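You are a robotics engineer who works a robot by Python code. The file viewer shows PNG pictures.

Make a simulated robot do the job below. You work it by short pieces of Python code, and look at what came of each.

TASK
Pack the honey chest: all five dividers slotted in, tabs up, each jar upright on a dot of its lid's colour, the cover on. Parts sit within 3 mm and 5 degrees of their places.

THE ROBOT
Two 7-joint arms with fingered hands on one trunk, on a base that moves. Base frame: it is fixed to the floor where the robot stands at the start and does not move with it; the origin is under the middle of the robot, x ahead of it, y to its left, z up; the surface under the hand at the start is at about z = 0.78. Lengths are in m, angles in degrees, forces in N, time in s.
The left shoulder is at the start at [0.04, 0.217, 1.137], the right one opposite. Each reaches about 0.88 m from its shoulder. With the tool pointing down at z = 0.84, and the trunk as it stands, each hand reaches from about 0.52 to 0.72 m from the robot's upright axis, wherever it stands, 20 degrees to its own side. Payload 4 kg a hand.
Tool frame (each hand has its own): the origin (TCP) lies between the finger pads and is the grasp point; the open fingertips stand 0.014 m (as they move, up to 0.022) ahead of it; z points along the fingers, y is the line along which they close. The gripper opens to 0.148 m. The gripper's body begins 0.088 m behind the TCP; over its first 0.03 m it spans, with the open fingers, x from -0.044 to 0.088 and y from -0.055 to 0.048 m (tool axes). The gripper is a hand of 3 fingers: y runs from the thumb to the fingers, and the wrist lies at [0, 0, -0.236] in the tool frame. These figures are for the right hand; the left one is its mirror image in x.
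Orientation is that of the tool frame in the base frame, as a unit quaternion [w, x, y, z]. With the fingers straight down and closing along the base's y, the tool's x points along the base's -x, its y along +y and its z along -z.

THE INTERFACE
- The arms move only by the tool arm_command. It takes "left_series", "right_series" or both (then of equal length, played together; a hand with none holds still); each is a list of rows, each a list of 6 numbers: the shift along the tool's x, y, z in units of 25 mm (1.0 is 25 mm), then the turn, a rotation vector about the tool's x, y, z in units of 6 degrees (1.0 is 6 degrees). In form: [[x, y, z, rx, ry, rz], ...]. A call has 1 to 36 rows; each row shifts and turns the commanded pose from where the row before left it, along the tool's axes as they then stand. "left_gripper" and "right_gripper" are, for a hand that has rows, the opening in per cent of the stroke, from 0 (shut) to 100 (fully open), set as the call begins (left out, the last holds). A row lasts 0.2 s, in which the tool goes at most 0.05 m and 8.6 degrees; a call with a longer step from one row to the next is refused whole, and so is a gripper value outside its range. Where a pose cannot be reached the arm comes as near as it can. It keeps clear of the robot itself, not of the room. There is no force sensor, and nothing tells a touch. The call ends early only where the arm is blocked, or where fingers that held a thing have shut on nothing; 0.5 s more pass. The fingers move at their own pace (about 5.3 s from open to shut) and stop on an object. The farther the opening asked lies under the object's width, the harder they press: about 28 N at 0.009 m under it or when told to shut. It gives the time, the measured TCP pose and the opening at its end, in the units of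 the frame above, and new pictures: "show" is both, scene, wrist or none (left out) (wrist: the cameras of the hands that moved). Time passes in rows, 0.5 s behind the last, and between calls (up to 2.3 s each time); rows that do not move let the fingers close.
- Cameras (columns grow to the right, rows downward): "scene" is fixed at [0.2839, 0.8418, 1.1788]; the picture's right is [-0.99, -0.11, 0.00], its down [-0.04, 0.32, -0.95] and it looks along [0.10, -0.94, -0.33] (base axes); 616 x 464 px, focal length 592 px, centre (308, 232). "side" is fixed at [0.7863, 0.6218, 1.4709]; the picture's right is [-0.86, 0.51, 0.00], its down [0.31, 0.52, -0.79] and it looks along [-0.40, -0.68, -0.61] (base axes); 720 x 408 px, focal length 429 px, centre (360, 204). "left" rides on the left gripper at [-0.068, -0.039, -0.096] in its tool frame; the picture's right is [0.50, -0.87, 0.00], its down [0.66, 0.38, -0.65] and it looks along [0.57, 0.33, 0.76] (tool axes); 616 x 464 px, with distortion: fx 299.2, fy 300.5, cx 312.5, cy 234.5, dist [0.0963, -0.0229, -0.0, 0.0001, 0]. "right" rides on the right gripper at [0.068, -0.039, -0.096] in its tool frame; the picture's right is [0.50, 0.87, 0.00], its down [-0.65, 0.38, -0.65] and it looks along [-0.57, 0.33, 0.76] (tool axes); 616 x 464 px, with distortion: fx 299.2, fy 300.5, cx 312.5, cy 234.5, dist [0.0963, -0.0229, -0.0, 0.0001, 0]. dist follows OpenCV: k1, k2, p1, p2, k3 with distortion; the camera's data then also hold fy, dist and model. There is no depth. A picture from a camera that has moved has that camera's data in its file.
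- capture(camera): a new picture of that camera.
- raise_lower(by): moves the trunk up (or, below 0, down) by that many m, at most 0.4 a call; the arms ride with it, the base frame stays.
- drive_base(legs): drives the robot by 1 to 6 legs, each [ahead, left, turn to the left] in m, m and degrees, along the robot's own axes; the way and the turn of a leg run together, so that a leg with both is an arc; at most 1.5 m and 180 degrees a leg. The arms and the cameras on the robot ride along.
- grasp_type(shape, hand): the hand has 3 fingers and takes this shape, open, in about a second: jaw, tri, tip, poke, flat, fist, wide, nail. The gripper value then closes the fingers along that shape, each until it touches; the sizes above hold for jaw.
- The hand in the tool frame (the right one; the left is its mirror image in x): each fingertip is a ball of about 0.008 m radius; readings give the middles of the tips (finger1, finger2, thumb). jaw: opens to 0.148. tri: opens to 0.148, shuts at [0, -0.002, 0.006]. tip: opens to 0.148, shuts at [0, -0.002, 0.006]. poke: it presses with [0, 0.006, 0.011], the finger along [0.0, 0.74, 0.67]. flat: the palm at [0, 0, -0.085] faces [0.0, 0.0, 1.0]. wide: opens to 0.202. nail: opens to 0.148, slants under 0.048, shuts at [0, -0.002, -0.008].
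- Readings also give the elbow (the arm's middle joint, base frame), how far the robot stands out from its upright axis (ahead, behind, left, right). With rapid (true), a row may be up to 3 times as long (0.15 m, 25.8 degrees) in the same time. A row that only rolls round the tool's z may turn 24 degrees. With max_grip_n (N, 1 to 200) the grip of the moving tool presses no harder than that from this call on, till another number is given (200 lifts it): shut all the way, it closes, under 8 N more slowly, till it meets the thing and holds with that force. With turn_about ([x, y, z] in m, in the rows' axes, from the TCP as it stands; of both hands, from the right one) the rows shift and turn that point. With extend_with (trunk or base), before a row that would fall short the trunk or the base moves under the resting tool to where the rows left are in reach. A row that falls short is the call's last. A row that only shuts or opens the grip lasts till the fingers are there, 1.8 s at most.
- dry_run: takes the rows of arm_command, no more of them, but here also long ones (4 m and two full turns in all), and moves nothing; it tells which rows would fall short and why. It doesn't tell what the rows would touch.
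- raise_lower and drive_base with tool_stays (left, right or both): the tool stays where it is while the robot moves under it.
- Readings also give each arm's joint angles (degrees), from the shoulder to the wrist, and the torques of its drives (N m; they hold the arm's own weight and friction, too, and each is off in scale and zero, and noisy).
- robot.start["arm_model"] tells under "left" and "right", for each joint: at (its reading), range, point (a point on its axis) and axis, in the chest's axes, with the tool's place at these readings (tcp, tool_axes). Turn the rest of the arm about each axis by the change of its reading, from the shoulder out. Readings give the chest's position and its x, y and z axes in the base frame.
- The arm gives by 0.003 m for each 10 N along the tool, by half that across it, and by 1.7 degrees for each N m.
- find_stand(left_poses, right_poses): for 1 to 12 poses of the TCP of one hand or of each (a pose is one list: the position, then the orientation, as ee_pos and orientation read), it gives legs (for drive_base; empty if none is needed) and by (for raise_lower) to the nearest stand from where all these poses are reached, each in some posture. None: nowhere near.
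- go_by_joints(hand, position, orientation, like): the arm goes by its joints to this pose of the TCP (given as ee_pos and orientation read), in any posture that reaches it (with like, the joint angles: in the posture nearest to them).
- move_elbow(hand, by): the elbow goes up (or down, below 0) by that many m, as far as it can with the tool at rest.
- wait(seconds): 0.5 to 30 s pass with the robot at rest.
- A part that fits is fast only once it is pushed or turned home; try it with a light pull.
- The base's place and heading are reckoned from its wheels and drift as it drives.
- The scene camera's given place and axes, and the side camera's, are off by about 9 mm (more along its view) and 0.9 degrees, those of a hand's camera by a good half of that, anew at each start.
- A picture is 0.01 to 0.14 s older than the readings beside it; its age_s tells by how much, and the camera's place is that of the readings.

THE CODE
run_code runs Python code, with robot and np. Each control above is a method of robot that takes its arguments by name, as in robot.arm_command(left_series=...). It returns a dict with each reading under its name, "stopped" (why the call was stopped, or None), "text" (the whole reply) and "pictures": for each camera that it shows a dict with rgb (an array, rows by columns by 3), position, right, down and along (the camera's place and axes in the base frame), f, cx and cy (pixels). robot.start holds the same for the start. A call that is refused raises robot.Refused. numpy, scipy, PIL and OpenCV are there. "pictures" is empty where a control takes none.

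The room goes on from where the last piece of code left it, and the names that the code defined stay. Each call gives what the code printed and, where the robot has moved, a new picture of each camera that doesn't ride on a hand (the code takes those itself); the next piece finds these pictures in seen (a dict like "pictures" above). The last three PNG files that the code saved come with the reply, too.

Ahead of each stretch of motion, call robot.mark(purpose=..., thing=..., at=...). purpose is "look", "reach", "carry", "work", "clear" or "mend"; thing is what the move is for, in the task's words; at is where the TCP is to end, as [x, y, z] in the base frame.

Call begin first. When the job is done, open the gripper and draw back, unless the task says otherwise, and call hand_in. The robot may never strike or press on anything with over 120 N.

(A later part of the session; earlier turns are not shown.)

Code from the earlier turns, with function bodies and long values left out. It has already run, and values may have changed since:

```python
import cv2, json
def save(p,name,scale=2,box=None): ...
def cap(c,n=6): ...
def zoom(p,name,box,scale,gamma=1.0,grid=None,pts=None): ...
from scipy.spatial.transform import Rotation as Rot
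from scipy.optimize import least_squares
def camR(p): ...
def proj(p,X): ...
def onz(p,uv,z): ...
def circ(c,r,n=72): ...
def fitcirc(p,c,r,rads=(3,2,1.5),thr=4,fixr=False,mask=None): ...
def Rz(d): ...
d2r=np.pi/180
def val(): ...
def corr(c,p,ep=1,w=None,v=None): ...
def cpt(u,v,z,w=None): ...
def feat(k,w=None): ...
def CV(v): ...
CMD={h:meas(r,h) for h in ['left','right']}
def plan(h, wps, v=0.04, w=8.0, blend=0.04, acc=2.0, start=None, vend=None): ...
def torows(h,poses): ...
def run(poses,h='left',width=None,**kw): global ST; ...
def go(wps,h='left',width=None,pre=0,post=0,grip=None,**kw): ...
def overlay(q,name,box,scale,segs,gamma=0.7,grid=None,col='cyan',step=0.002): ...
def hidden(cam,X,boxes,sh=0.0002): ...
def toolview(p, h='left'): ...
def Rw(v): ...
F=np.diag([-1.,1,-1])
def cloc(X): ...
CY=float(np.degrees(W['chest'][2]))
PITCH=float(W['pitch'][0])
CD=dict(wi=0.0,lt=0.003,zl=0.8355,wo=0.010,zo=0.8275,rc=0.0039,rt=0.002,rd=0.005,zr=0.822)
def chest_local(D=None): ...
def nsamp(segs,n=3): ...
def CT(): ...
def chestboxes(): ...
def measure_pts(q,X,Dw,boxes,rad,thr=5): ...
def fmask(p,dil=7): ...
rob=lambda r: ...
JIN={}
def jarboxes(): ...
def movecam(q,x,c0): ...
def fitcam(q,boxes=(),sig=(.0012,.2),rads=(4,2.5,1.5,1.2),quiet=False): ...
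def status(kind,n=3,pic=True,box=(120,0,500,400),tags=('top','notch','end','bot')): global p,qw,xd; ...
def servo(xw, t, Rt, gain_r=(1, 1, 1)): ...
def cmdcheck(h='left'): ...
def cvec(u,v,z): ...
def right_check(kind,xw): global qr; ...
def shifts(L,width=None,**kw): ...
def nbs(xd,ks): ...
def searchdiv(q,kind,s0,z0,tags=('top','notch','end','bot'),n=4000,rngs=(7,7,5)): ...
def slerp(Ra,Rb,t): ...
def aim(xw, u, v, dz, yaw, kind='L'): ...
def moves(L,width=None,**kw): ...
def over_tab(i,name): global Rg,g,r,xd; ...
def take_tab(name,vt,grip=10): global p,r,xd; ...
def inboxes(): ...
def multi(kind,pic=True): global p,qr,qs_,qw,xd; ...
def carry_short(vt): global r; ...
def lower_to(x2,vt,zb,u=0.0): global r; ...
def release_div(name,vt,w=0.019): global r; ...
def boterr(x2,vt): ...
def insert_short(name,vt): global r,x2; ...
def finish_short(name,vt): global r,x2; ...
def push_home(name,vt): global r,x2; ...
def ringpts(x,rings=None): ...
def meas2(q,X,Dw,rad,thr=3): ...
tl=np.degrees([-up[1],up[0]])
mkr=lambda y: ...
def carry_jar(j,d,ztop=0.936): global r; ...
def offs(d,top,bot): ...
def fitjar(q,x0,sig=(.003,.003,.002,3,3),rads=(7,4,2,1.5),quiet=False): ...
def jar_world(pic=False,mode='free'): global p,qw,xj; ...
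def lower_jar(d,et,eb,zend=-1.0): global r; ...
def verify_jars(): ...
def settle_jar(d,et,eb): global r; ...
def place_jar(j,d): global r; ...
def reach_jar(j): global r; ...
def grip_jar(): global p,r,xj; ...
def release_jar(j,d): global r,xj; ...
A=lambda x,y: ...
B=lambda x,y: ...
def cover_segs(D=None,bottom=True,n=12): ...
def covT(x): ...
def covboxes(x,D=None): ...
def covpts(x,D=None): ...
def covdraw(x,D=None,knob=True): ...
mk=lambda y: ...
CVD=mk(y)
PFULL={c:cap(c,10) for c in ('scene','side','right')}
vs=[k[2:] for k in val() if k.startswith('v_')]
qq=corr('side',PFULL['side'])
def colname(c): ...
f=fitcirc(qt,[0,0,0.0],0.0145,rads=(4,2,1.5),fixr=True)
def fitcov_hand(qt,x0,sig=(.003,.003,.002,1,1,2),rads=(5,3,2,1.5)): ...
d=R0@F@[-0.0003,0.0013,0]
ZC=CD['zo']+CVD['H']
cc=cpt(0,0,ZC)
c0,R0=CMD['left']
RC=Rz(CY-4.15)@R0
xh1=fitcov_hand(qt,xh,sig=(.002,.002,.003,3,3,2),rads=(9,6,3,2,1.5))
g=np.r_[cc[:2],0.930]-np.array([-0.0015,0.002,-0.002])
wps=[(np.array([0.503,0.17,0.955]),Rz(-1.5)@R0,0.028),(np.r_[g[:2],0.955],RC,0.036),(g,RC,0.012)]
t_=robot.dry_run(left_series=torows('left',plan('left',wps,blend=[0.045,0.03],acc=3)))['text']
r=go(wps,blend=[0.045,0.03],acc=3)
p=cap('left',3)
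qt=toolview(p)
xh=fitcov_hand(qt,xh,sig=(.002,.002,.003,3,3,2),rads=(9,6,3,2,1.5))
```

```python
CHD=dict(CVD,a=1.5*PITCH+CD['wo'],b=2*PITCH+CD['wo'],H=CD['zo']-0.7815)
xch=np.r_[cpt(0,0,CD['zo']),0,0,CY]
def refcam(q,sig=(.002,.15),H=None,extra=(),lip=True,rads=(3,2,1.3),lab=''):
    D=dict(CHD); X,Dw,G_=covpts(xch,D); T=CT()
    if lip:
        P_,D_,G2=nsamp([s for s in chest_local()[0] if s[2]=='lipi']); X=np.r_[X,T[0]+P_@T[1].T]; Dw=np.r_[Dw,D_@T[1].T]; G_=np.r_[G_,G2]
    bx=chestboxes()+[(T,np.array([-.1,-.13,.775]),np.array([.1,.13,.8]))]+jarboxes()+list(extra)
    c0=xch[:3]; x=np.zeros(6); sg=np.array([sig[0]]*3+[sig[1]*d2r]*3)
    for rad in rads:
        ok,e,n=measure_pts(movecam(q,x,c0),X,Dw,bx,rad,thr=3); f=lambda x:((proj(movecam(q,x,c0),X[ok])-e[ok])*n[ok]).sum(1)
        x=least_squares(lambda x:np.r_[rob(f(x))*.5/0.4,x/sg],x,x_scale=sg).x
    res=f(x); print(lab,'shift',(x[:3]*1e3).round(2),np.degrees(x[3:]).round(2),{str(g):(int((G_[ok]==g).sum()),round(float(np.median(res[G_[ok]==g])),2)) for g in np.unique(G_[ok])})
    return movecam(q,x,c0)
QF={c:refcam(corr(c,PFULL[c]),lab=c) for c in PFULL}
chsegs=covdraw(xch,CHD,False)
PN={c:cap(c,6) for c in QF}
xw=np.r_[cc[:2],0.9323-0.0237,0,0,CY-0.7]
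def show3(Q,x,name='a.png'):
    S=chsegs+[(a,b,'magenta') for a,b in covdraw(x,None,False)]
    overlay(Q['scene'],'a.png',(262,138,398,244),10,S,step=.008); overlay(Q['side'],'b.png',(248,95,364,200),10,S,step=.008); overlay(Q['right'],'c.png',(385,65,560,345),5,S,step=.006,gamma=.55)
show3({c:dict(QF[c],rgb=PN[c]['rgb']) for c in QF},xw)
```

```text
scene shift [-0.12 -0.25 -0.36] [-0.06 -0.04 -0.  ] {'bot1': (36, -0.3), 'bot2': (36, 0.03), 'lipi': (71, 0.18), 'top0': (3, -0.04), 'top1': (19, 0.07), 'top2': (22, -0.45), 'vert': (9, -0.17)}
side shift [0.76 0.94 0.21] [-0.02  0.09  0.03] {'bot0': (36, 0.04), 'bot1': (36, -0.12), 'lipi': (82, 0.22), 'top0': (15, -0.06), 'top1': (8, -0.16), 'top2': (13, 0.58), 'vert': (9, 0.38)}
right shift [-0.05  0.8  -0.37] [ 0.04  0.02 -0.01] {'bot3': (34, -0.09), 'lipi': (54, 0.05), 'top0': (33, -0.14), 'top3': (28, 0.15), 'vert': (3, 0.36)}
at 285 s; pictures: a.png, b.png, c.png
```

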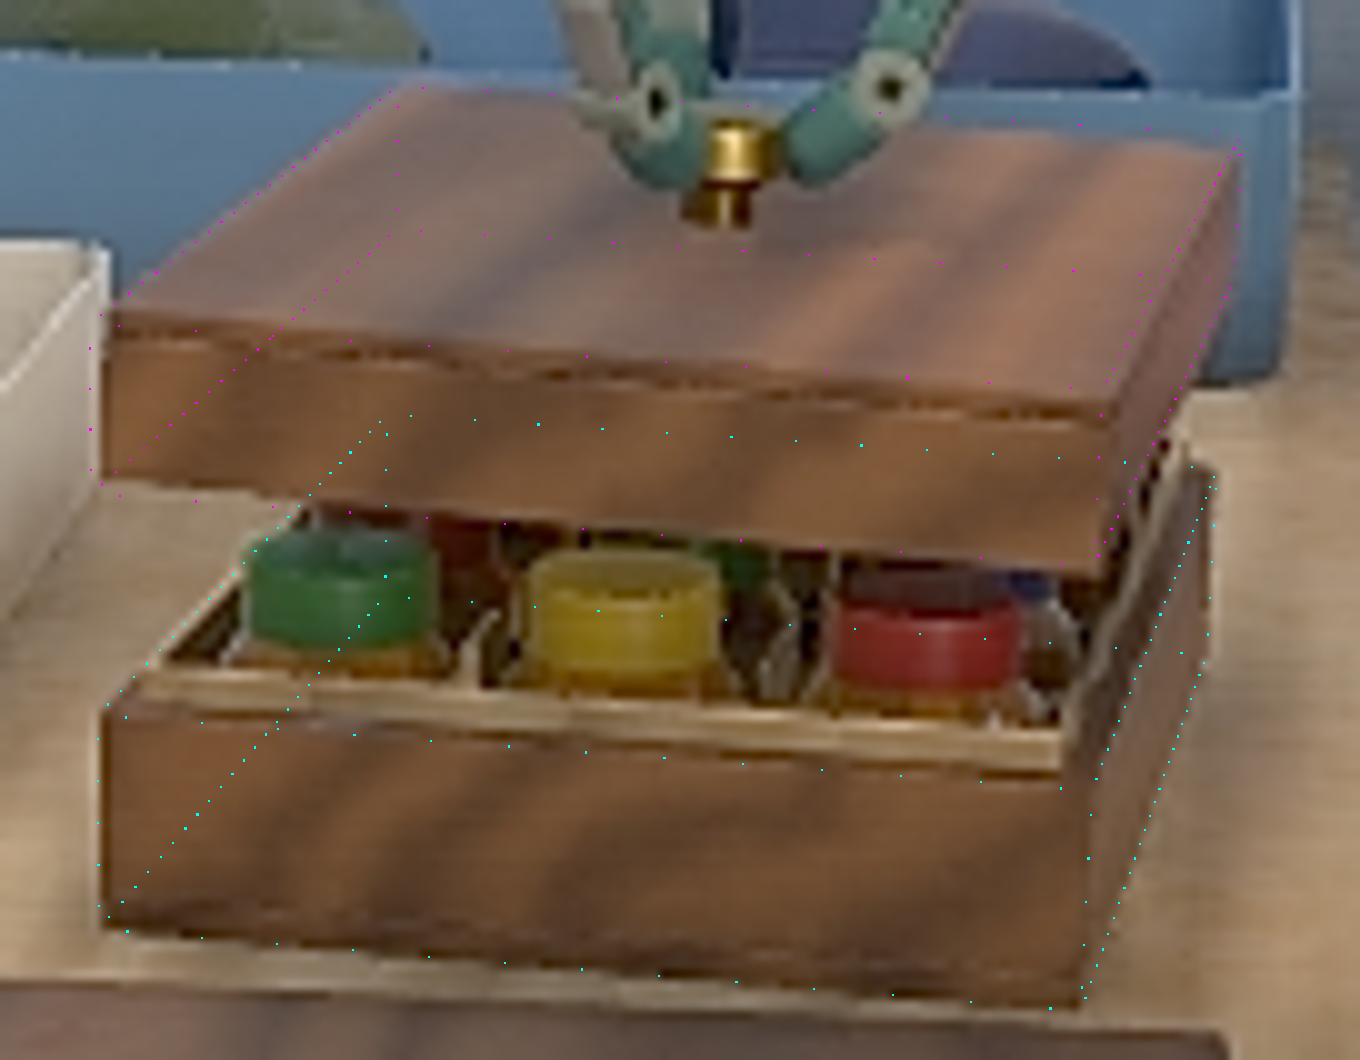

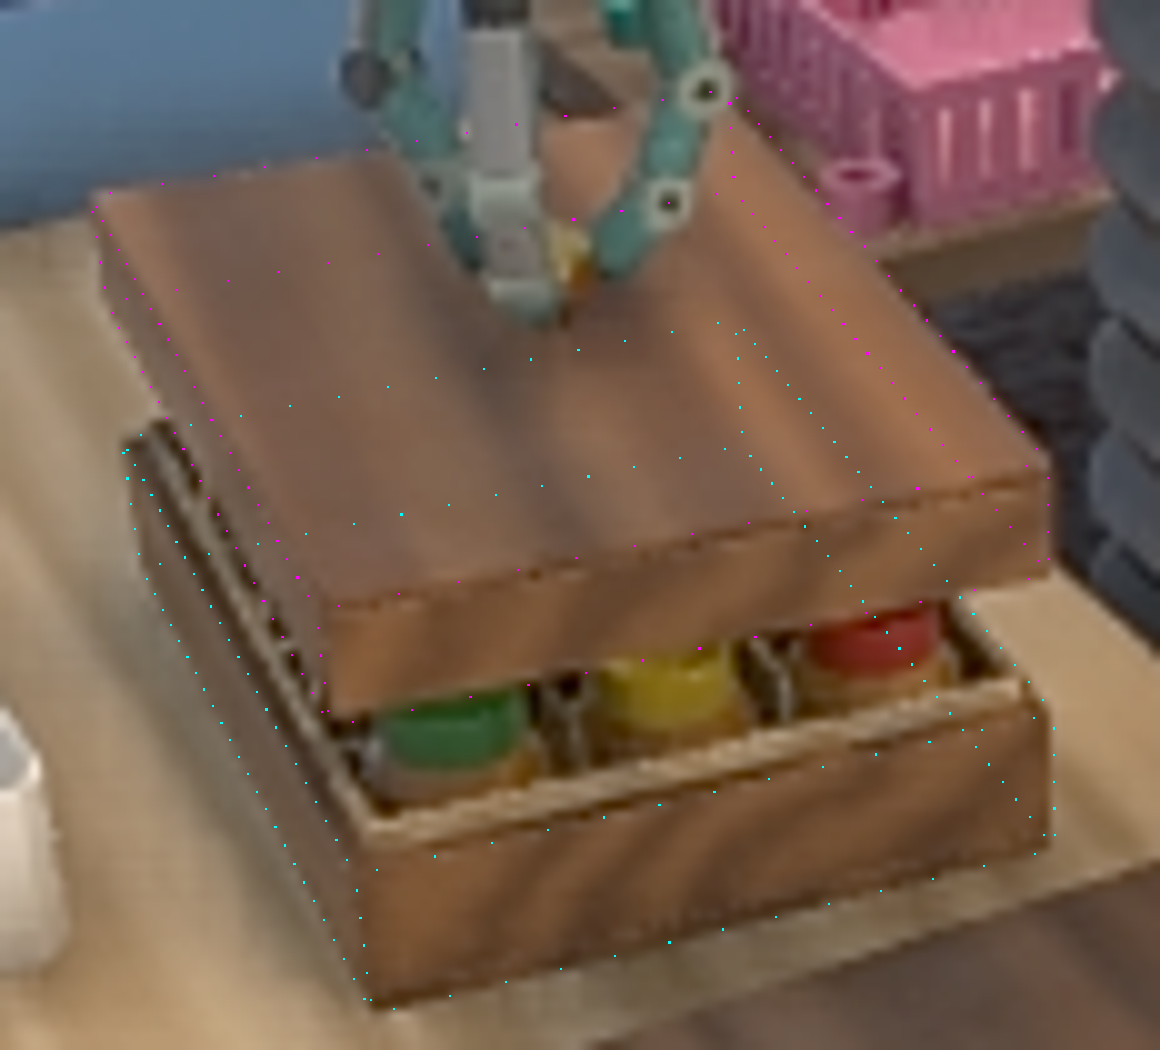

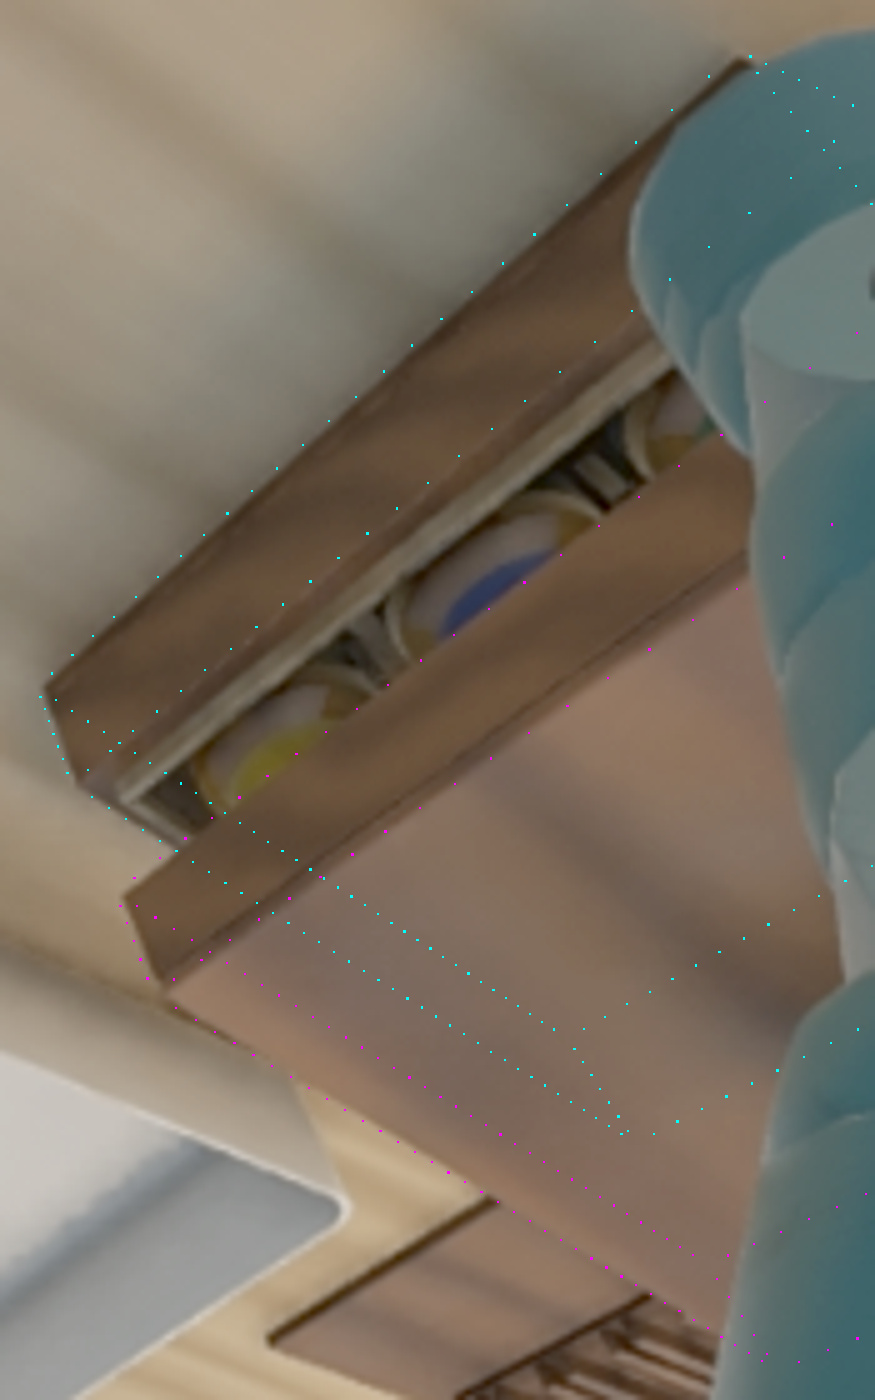

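```python
def trackcam(q0,rgb):
    g=lambda a:cv2.cvtColor(a,cv2.COLOR_RGB2GRAY).astype(np.float32)
    a,b=g(q0['rgb']),g(rgb); m=~fmask(q0,15); m[:, :270]|=True
    m[:,:100]=False; m[305:,270:345]=False; m[:,505:]=False; m[60:330,385:]=False; m[345:,:]=False; m[285:,:205]=False
    m[270:340,385:456]=True
    b*=a[m].mean()/b[m].mean(); a8,b8=[np.clip(x*1.5,0,255).astype(np.uint8) for x in(a,b)]
    u0=cv2.goodFeaturesToTrack(a8,80,0.02,6,mask=m.astype(np.uint8)); u1,st,_=cv2.calcOpticalFlowPyrLK(a8,b8,u0,None,winSize=(13,13),maxLevel=1)
    u0,u1=u0[st[:,0]>0,0].astype(float),u1[st[:,0]>0,0].astype(float); X=onz(q0,u0,0.82); sg=np.array([.001]*3+[.003]*3)
    f=lambda x:(proj(movecam(q0,x,q0['position']),X)-u1).ravel()
    x=least_squares(lambda x:np.r_[rob(3*f(x))/0.3,x/sg],np.zeros(6),x_scale=sg).x
    print('right cam moved',(x[:3]*1e3).round(2),np.degrees(x[3:]).round(3),len(u0),'flow',np.median(u1-u0,0).round(2),'res',np.median(abs(f(x))).round(2))
    q=movecam(q0,x,q0['position']); q['rgb']=rgb; return q
def fitcov(x0,sig=(.003,.003,.002,1.5,1.5,2),rads=(3,2,1.3,1.1),n=6,use=('scene','side','right'),new=True,verb=True):
    global QN
    if new:
        QN={c:dict(QF[c],rgb=cap(c,n)['rgb']) for c in QF}; QN['right']=trackcam(QF['right'],QN['right']['rgb'])
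    x=np.array(x0,float); x0=x.copy(); sig=np.array(sig)
    for rad in rads:
        X,Dw,G_=covpts(x); T=covT(x); hand=[((T[0],np.eye(3)),np.array([-.04,-.04,.01]),np.array([.04,.04,.4])),((T[0],np.eye(3)),np.array([-.055,-.055,.04]),np.array([.055,.055,.4]))]
        M=[measure_pts(QN[c],X,Dw,covboxes(x)+hand,rad,thr=3) for c in use]
        W=[]
        for c,m in zip(use,M):   # near top edges lie next to the seam line: weigh them less
            near={'scene':['top1','top2'],'side':['top0','top1'],'right':['top3']}[c]; W.append(np.where(np.isin(G_,near),0.25,1.0)[m[0]])
        fs=lambda x:[((proj(QN[c],covpts(x)[0])-e)*nn).sum(1)[ok] for c,(ok,e,nn) in zip(use,M)]
        s=least_squares(lambda x:np.r_[rob(np.concatenate(fs(x)))*np.concatenate(W)*.5/.4,(x-x0)/sig],x,x_scale=sig); x=s.x
    if verb:
        for c,m,res in zip(use,M,fs(x)): print(' ',c,{str(g):(int((G_[m[0]]==g).sum()),round(float(np.median(res[G_[m[0]]==g])),2)) for g in np.unique(G_[m[0]])})
    return x
def covrep(x):
    T=covT(x); Rc=Rz(-CY); c=T[0]+T[1]@[0,0,-CVD['H']]; e=Rc@(c-xch[:3])*1e3; rv=np.degrees(Rot.from_matrix(Rc@T[1]).as_rotvec())
    print('rim centre vs seat (u,v,z) mm',e.round(1),'turn deg',rv.round(2),'corner heights',[round(float((T[0]+T[1]@[sx*CVD['a'],sy*CVD['b'],-CVD['H']])[2]-xch[2])*1e3,1) for sx,sy in[(1,1),(-1,1),(-1,-1),(1,-1)]])
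    return e,rv
xw=fitcov(xw); covrep(xw)
for u in [('scene','side'),('scene','right'),('side','right')]: covrep(fitcov(xw,use=u,new=False,verb=False))
def cov_by_hand():
    global xh,p
    p=cap('left',3); qt=toolview(p); xh=fitcov_hand(qt,xh,sig=(.001,.001,.001,2,2,2),rads=(6,3,2,1.5)); qw=corr('left',p); M=camR(qw)@camR(qt).T
    T=covT(xh); t=qw['position']+M@(T[0]-qt['position']); R=M@T[1]; yaw=np.degrees(np.arctan2(R[1,0],R[0,0])); rv=np.degrees(Rot.from_matrix(R@Rz(-yaw)).as_rotvec())
    return np.r_[t,rv[:2],yaw]
covrep(cov_by_hand())
```

```text
right cam moved [-0.5  -1.4  -0.59] [ 0.043 -0.062 -0.024] 28 flow [0.54 0.31] res 0.16
  scene {'bot1': (36, -0.03), 'bot2': (30, 0.01), 'top0': (36, -0.15), 'top1': (36, -0.07), 'top2': (35, 0.37), 'top3': (17, -0.01), 'vert': (8, -0.07)}
  side {'bot0': (33, -0.01), 'bot1': (32, -0.04), 'top0': (36, -0.01), 'top1': (36, -0.22), 'top2': (26, 0.03), 'top3': (10, -0.03), 'vert': (9, 0.03)}
  right {'bot3': (26, -0.05), 'top0': (29, 0.12), 'top3': (24, -0.03), 'vert': (3, 0.21)}
rim centre vs seat (u,v,z) mm [-0.7 -0.3 45.4] turn deg [ 0.46 -1.36 -0.51] corner heights [48.8, 44.0, 41.9, 46.7]
rim centre vs seat (u,v,z) mm [-0.5 -0.3 45.4] turn deg [ 0.44 -1.48 -0.27] corner heights [49.0, 43.8, 41.8, 47.0]
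rim centre vs seat (u,v,z) mm [-0.7 -0.5 45.4] turn deg [ 0.43 -1.44 -0.6 ] corner heights [49.0, 43.9, 41.9, 47.0]
rim centre vs seat (u,v,z) mm [-0.7 -0.  45.2] turn deg [ 0.54 -1.3  -0.55] corner heights [48.8, 44.2, 41.7, 46.3]
cover in hand mm [  0.4   0.3 -23.7] deg [  0.08  -0.71 -35.52] inl 33 / 47
rim centre vs seat (u,v,z) mm [ 1.9  0.9 46. ] turn deg [ 0.34 -1.18 -0.66] corner heights [48.9, 44.8, 43.1, 47.3]
at 285 s; pictures: none, as the robot has not moved
```

```python
def cov_target(x,h,kt=1.0,kr=(1,1,1)):
    e,rv=covrep(x); c0,R0=CMD['left']; dR=Rz(CY)@Rw(-rv*np.array(kr))@Rz(-CY); arm=np.array([0,0,-0.0587])
    return c0+cvec(-kt*e[0],-kt*e[1],h-e[2])-(dR@arm-arm),dR@R0
g,Rg=cov_target(xw,12.3); c0,R0=CMD['left']
r=go([(np.r_[g[:2],c0[2]-0.016],Rg,0.008),(g,Rg,0.007)],blend=0.006,acc=1.5)
xw=fitcov(np.r_[cc[:2],ZC+0.0123,0,0,CY]); covrep(xw)
for u in [('scene','side'),('scene','right'),('side','right')]: covrep(fitcov(xw,use=u,new=False,verb=False))
covrep(cov_by_hand()); show3(QN,xw)
```

```text
rim centre vs seat (u,v,z) mm [-0.7 -0.3 45.4] turn deg [ 0.46 -1.36 -0.51] corner heights [48.8, 44.0, 41.9, 46.7]
t 287.1 pos [ 0.3778 -0.4181  0.8988] err mm [-2.4  2.1 -0.1] deg [-0.19 -0.35  0.02] w 0.0257 stop None
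   q [101.7, -0.1, -103.5, 98.4, -105.4, 88.6, 9.2] tq [18.7, 1.27, 6.39, -1.8, -0.33, -0.06, 0.05] trunk 1.135
right cam moved [-0.58 -1.48 -0.58] [ 0.038 -0.073 -0.024] 31 flow [0.63 0.36] res 0.12
  scene {'bot1': (33, -0.35), 'bot2': (33, 0.16), 'top0': (36, -0.13), 'top1': (36, 0.49), 'top2': (32, 0.45), 'top3': (14, -0.06), 'vert': (8, -0.19)}
  side {'bot0': (36, 0.09), 'bot1': (16, 0.5), 'top0': (27, 0.14), 'top1': (33, 0.18), 'top2': (28, -0.22), 'top3': (10, 0.28), 'vert': (8, 0.25)}
  right {'bot3': (28, -0.01), 'top0': (27, 0.04), 'top3': (27, 0.07), 'vert': (3, 0.22)}
rim centre vs seat (u,v,z) mm [-0.5 -0.  12.4] turn deg [-0.23 -0.   -0.27] corner heights [11.9, 11.9, 12.9, 12.9]
rim centre vs seat (u,v,z) mm [-0.5  4.3 13. ] turn deg [-0.37  0.04 -0.23] corner heights [12.1, 12.2, 13.9, 13.8]
rim centre vs seat (u,v,z) mm [-0.2 -0.2 12.1] turn deg [-0.46 -0.14 -0.48] corner heights [11.3, 10.8, 12.9, 13.4]
rim centre vs seat (u,v,z) mm [-0.6  0.4 12.9] turn deg [ 0.22  0.15 -0.19] corner heights [13.1, 13.7, 12.7, 12.1]
cover in hand mm [  0.6  -0.  -23.3] deg [  0.27  -0.81 -35.28] inl 51 / 58
rim centre vs seat (u,v,z) mm [ 3.1  0.8 13.7] turn deg [0.14 0.38 0.02] corner heights [13.4, 14.7, 14.0, 12.7]
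at 287 s; pictures: scene, side, a.png, b.png, c.png
```

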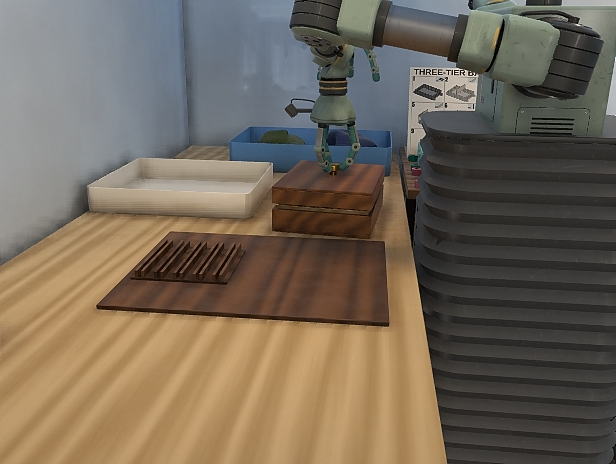

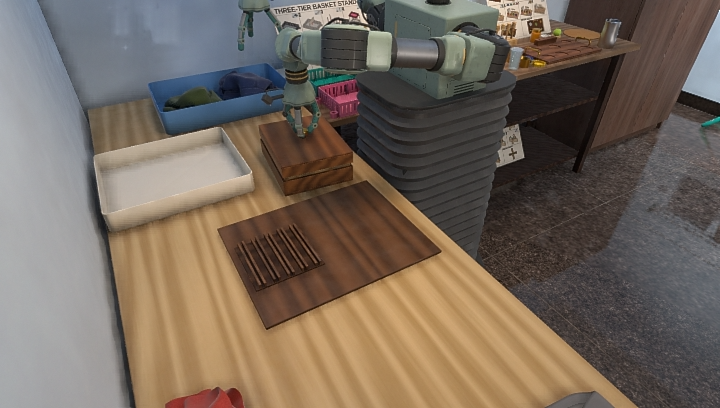

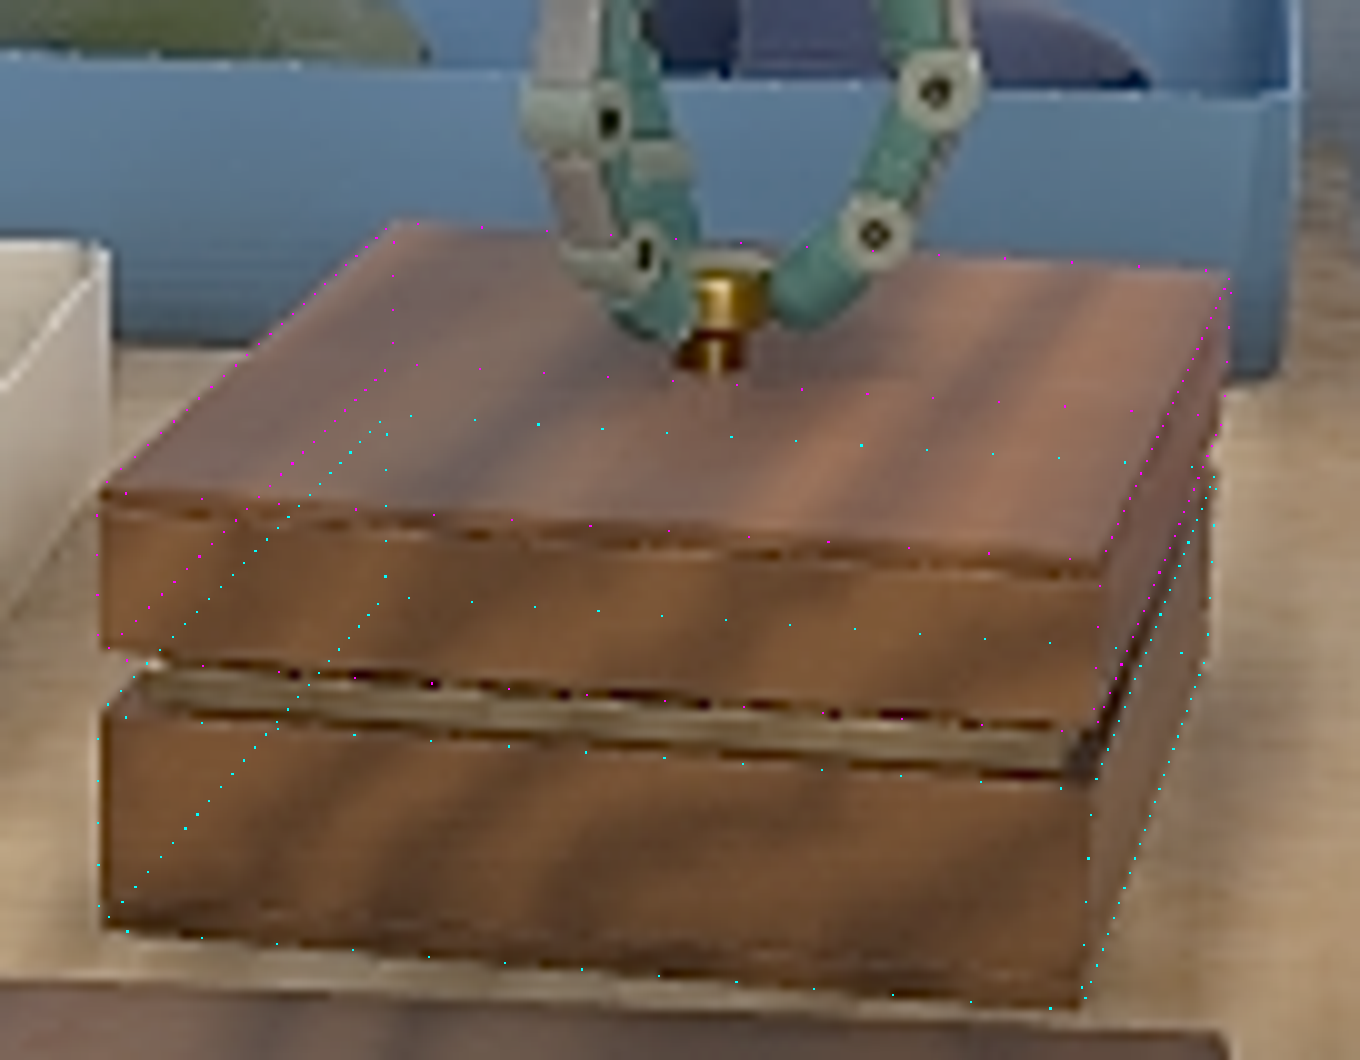

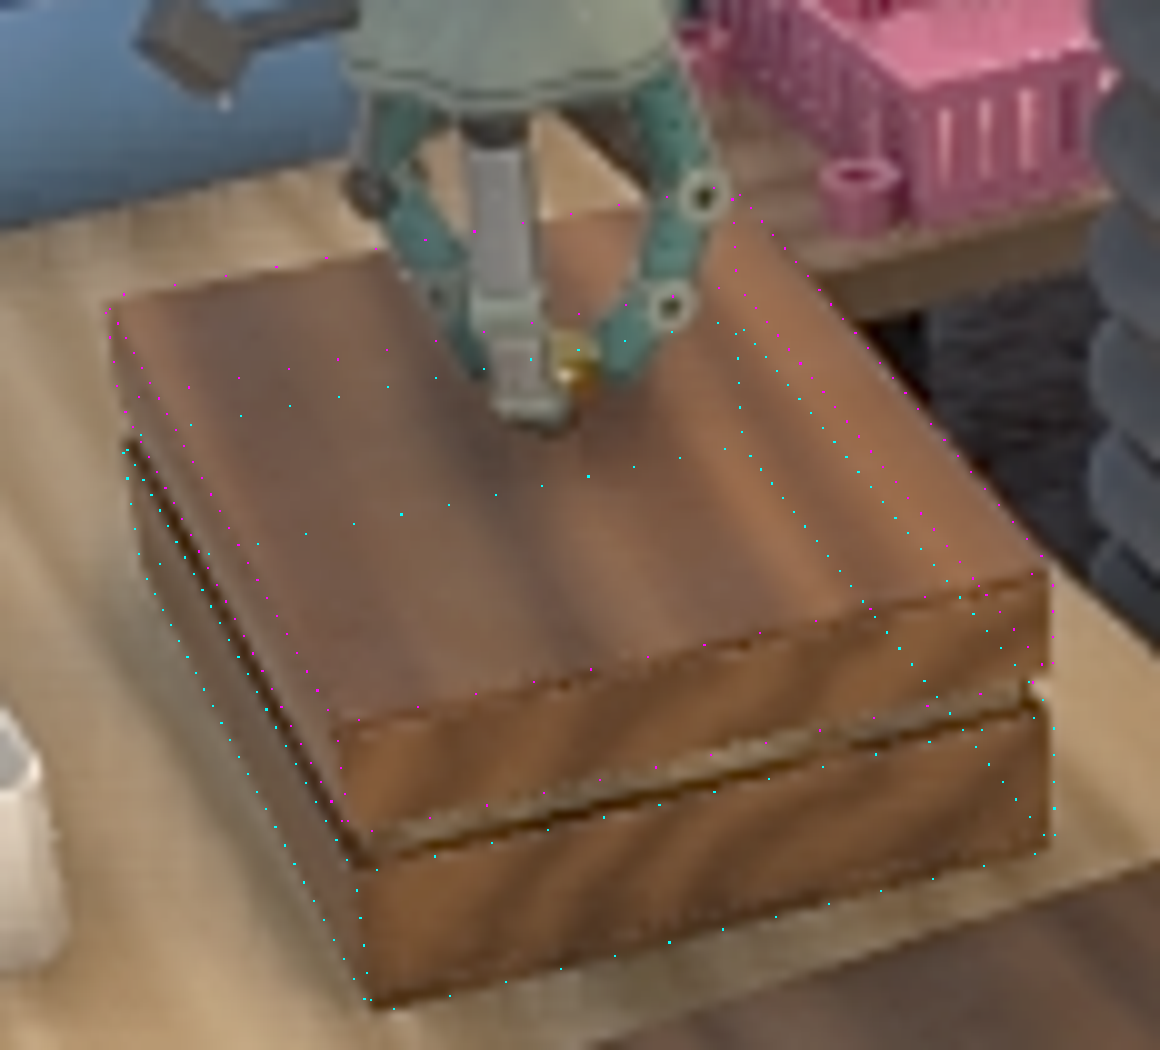

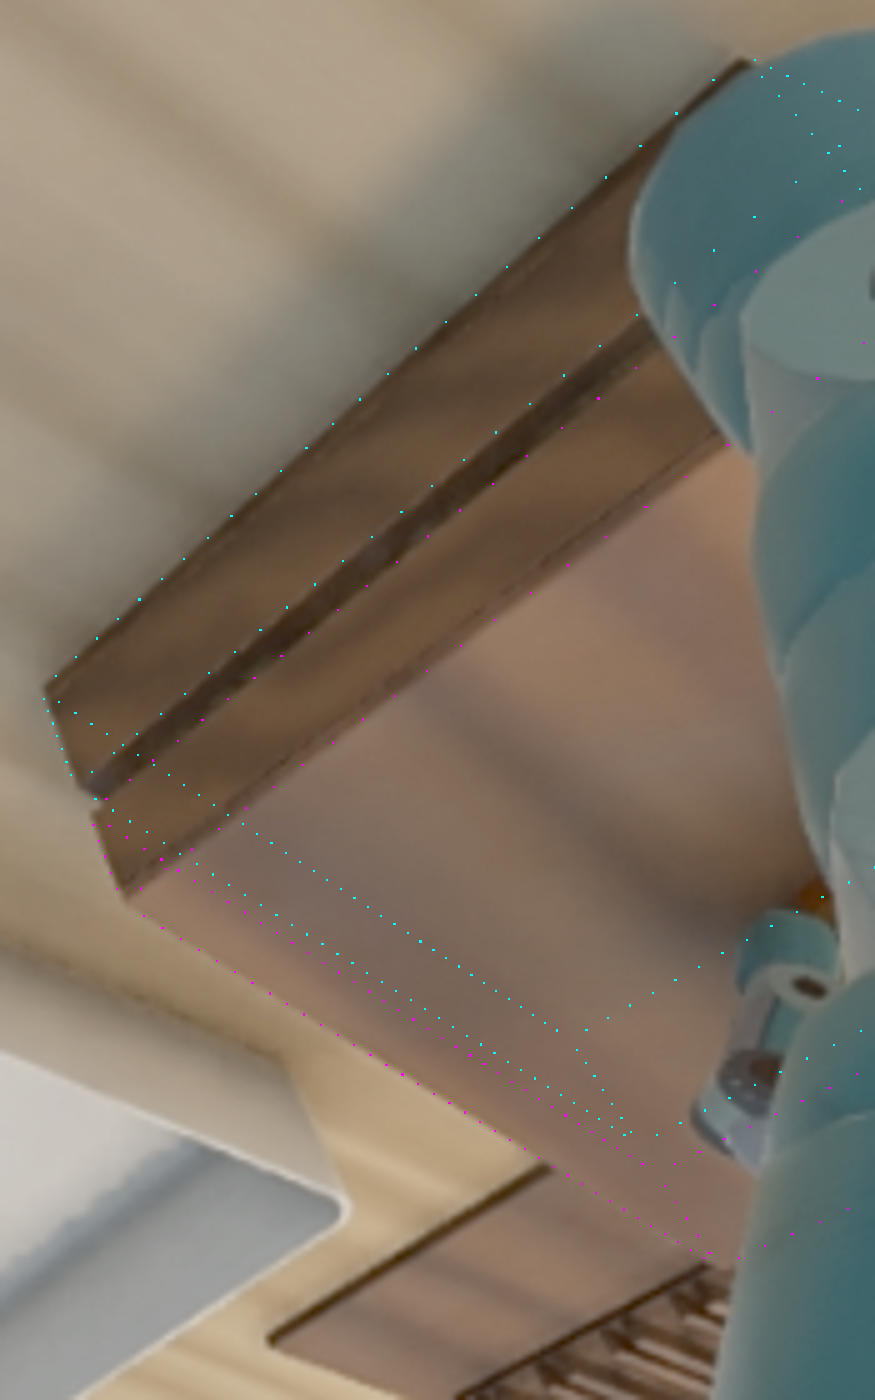

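```python
r=moves([(0.2,0,-2,0.15),(0.3,0,-5,0.2),(0.3,0,-8.5,0.2),(0.3,0,-11,0.2)])
xw=fitcov(np.r_[cc[:2],ZC+0.002,0,0,CY],sig=(.002,.002,.003,1.5,1.5,1)); covrep(xw)
covrep(cov_by_hand()); print(r['left_fingertips']); show3(QN,xw)
```

```text
t 288.2 pos [ 0.3784 -0.419   0.8872] err mm [-2.1  1.3 -0.7] deg [-0.32 -0.26  0.4 ] w 0.0257 stop None
   q [100.4, -0.4, -104.2, 98.2, -106.3, 87.8, 10.2] tq [18.32, 0.98, 6.25, -2.43, -0.38, -0.12, 0.06] trunk 1.135
right cam moved [-0.43 -1.26 -0.4 ] [ 0.024 -0.035 -0.029] 31 flow [0.58 0.4 ] res 0.14
  scene {'bot1': (32, -0.0), 'bot2': (14, -0.13), 'top0': (35, -0.07), 'top1': (36, 0.05), 'top2': (35, 0.49), 'top3': (12, -0.08), 'vert': (9, 0.16)}
  side {'bot0': (26, 0.13), 'bot1': (30, -0.0), 'top0': (29, 0.04), 'top1': (36, -0.09), 'top2': (24, 0.05), 'top3': (10, 0.17), 'vert': (9, 0.33)}
  right {'bot3': (14, -0.01), 'top0': (30, 0.07), 'top3': (27, -0.1), 'vert': (3, -0.07)}
rim centre vs seat (u,v,z) mm [-0.7 -0.1  1.8] turn deg [-0.07  0.24  0.16] corner heights [1.2, 2.0, 2.3, 1.5]
cover in hand mm [  0.6  -0.1 -23.3] deg [  0.23  -0.92 -35.42] inl 41 / 51
rim centre vs seat (u,v,z) mm [1.5 0.2 1.8] turn deg [0.01 0.21 0.44] corner heights [1.4, 2.2, 2.1, 1.4]
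[[-0.0151, 0.0089, 0.0049], [0.0182, 0.0102, 0.0048], [-0.0008, -0.0178, 0.0046]]
at 288 s; pictures: scene, side, a.png, b.png, c.png
```

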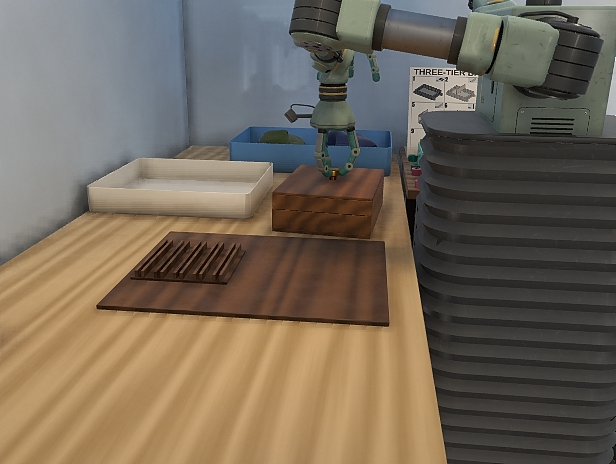

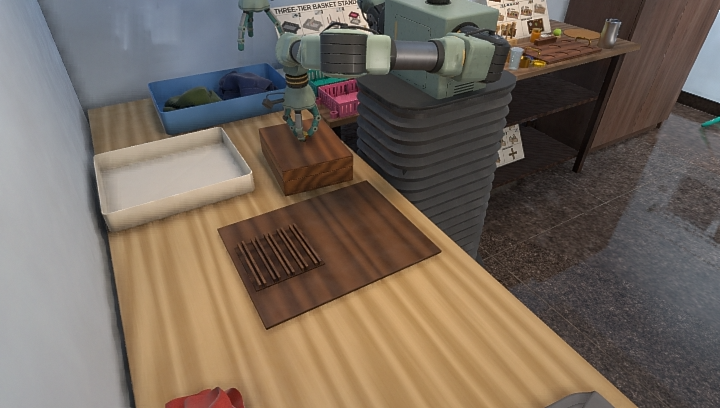

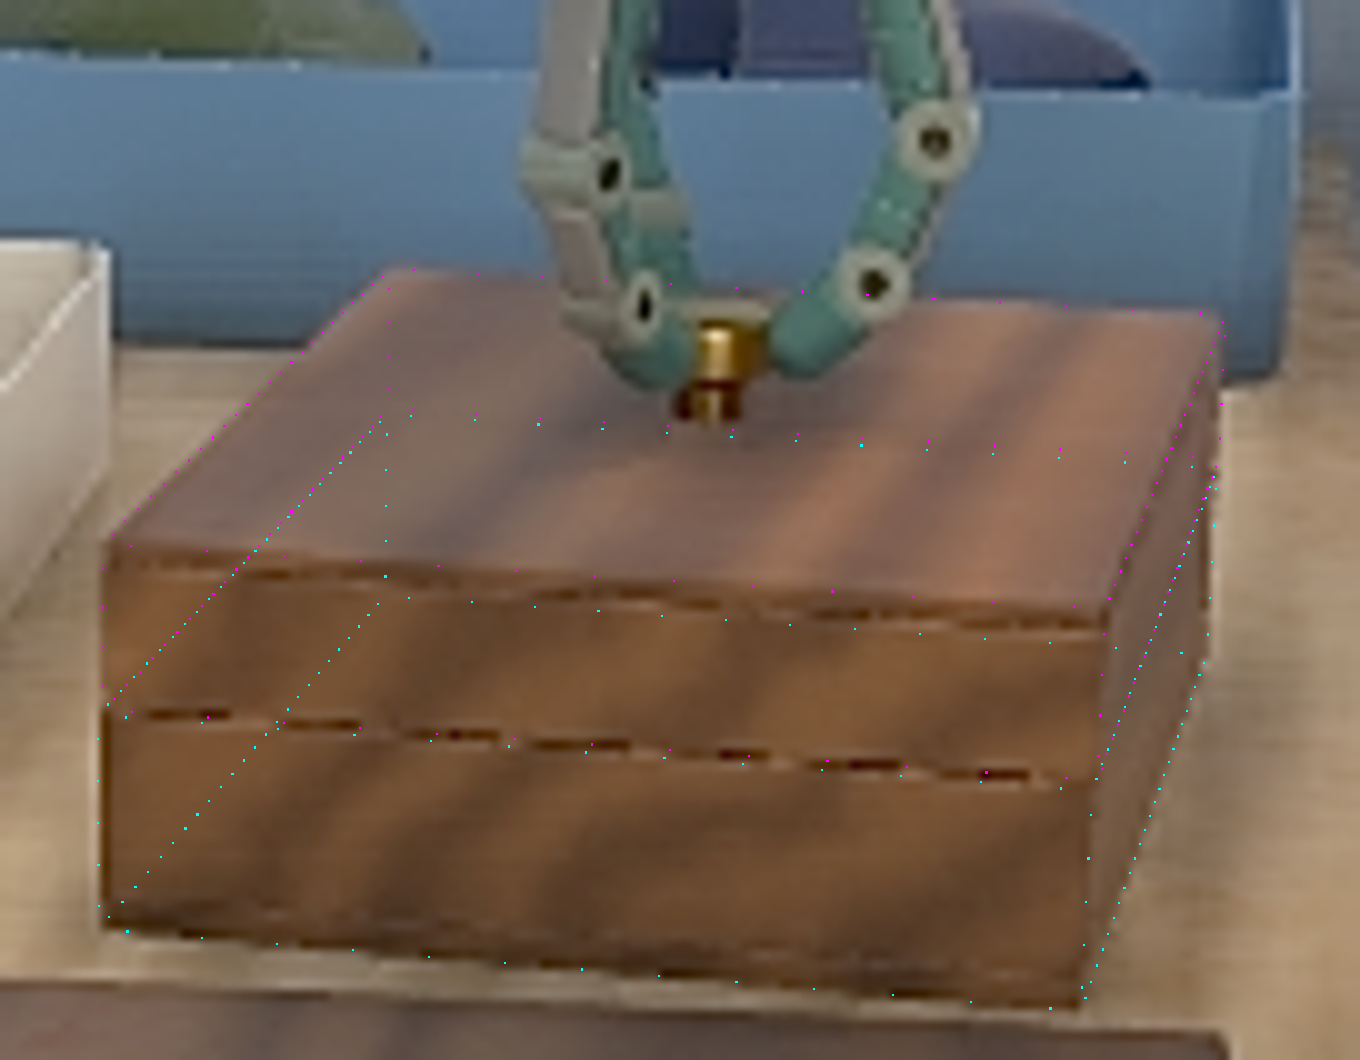

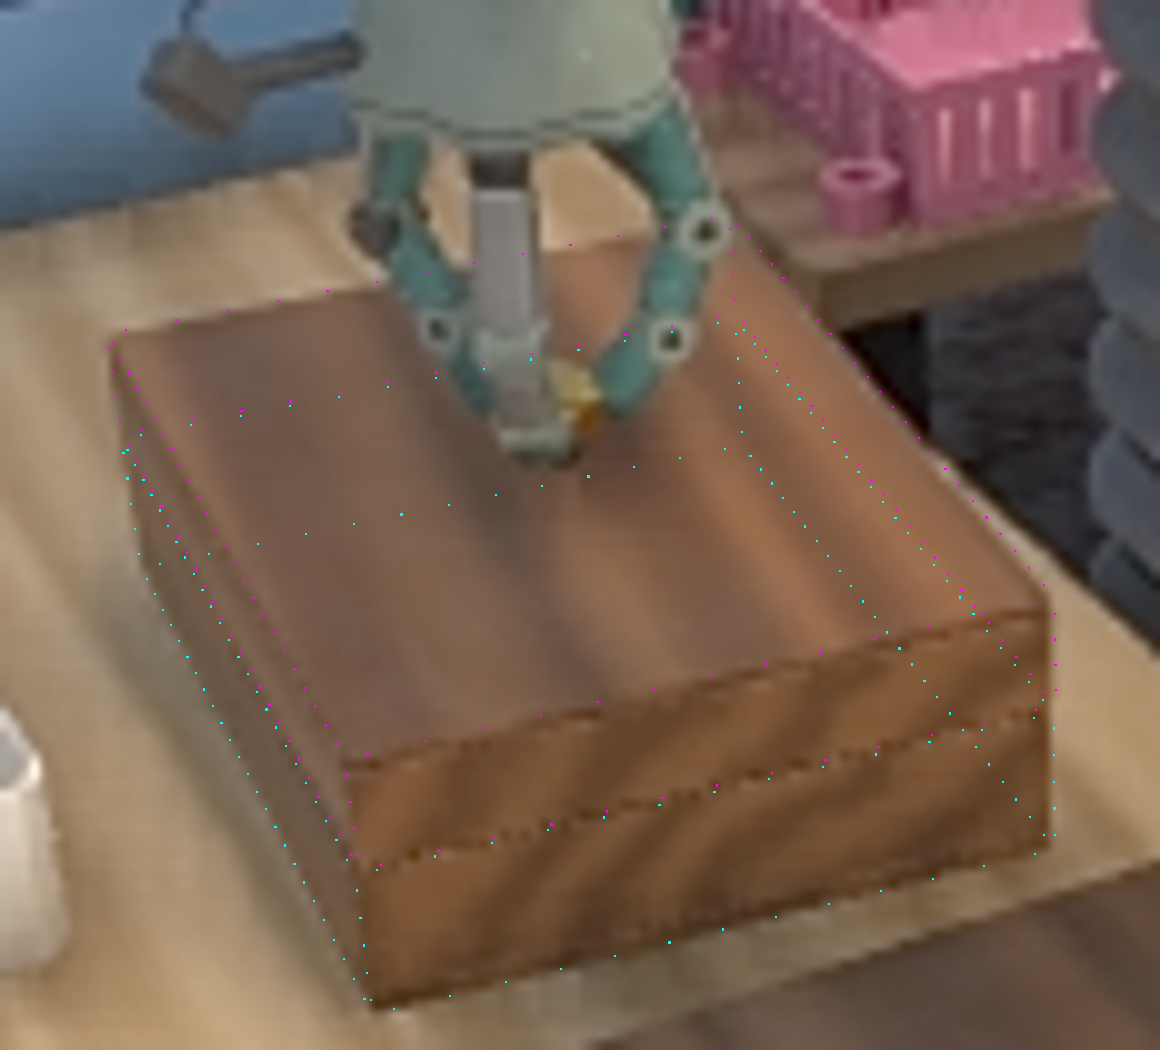

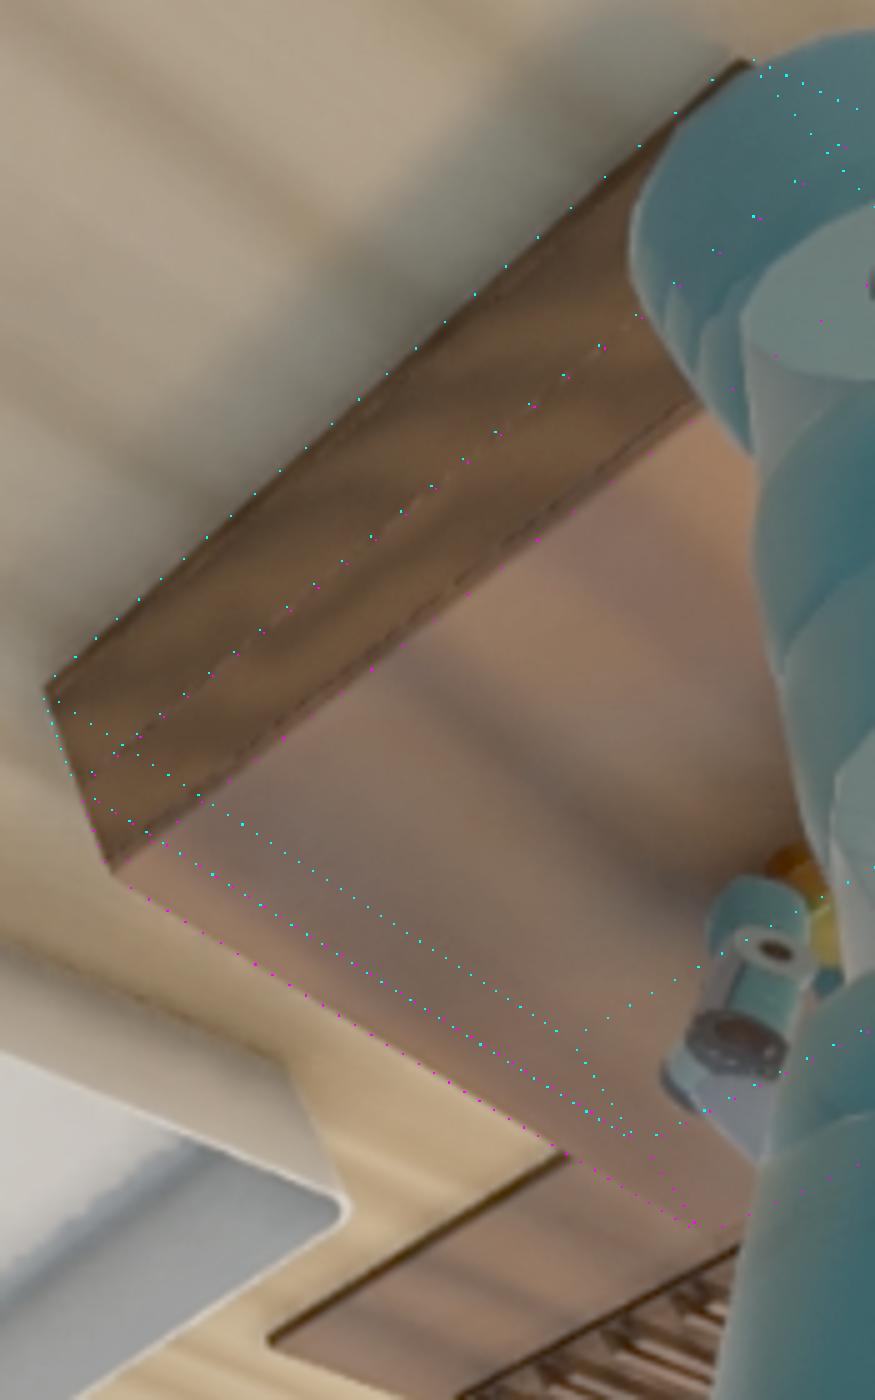

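```python
robot.mark(purpose='work',thing='cover',at=(cc+[0,0,0.023]).tolist())
r=moves([(0.2,0,-2,0),(0.3,0,-4,0),(0.3,0,-6,0)])
xw=fitcov(np.r_[cc[:2],ZC,0,0,CY],sig=(.002,.002,.003,1.5,1.5,1)); covrep(xw)
covrep(cov_by_hand()); print(r['left_fingertips'])
zoom(QN['scene'],'a.png',(262,138,398,244),8,0.7); zoom(QN['right'],'c.png',(385,65,560,345),4,.55)
```

```text
t 289.0 pos [ 0.3777 -0.4182  0.8867] err mm [-3.1  2.1  4.8] deg [-0.4 -0.4  0.4] w 0.026 stop None
   q [100.2, -0.3, -104.3, 98.0, -106.4, 87.6, 10.1] tq [15.24, 0.3, 2.71, -2.71, -0.7, -0.12, 0.01] trunk 1.1352
right cam moved [-1.08 -1.61 -0.67] [ 0.073 -0.085 -0.02 ] 31 flow [0.5  0.33] res 0.11
  scene {'bot1': (32, 0.06), 'bot2': (19, 0.45), 'top0': (35, -0.01), 'top1': (34, -0.13), 'top2': (33, 0.27), 'top3': (12, -0.01), 'vert': (9, 0.15)}
  side {'bot0': (26, 0.09), 'bot1': (30, -0.05), 'top0': (30, 0.08), 'top1': (35, -0.29), 'top2': (24, -0.04), 'top3': (10, 0.07), 'vert': (9, 0.32)}
  right {'bot3': (18, -0.28), 'top0': (30, 0.03), 'top3': (27, 0.14), 'vert': (3, 0.01)}
rim centre vs seat (u,v,z) mm [-0.5 -0.5  1.1] turn deg [-0.06  0.29  0.29] corner heights [0.5, 1.5, 1.7, 0.7]
cover in hand mm [  0.6   0.2 -22.7] deg [  0.2   -0.83 -35.42] inl 42 / 52
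rim centre vs seat (u,v,z) mm [ 1.1 -0.8  1.4] turn deg [-0.17  0.29  0.37] corner heights [0.5, 1.5, 2.3, 1.3]
[[-0.0151, 0.0089, 0.0049], [0.0182, 0.0102, 0.0048], [-0.0008, -0.0178, 0.0046]]
at 289 s; pictures: scene, side, a.png, c.png
```

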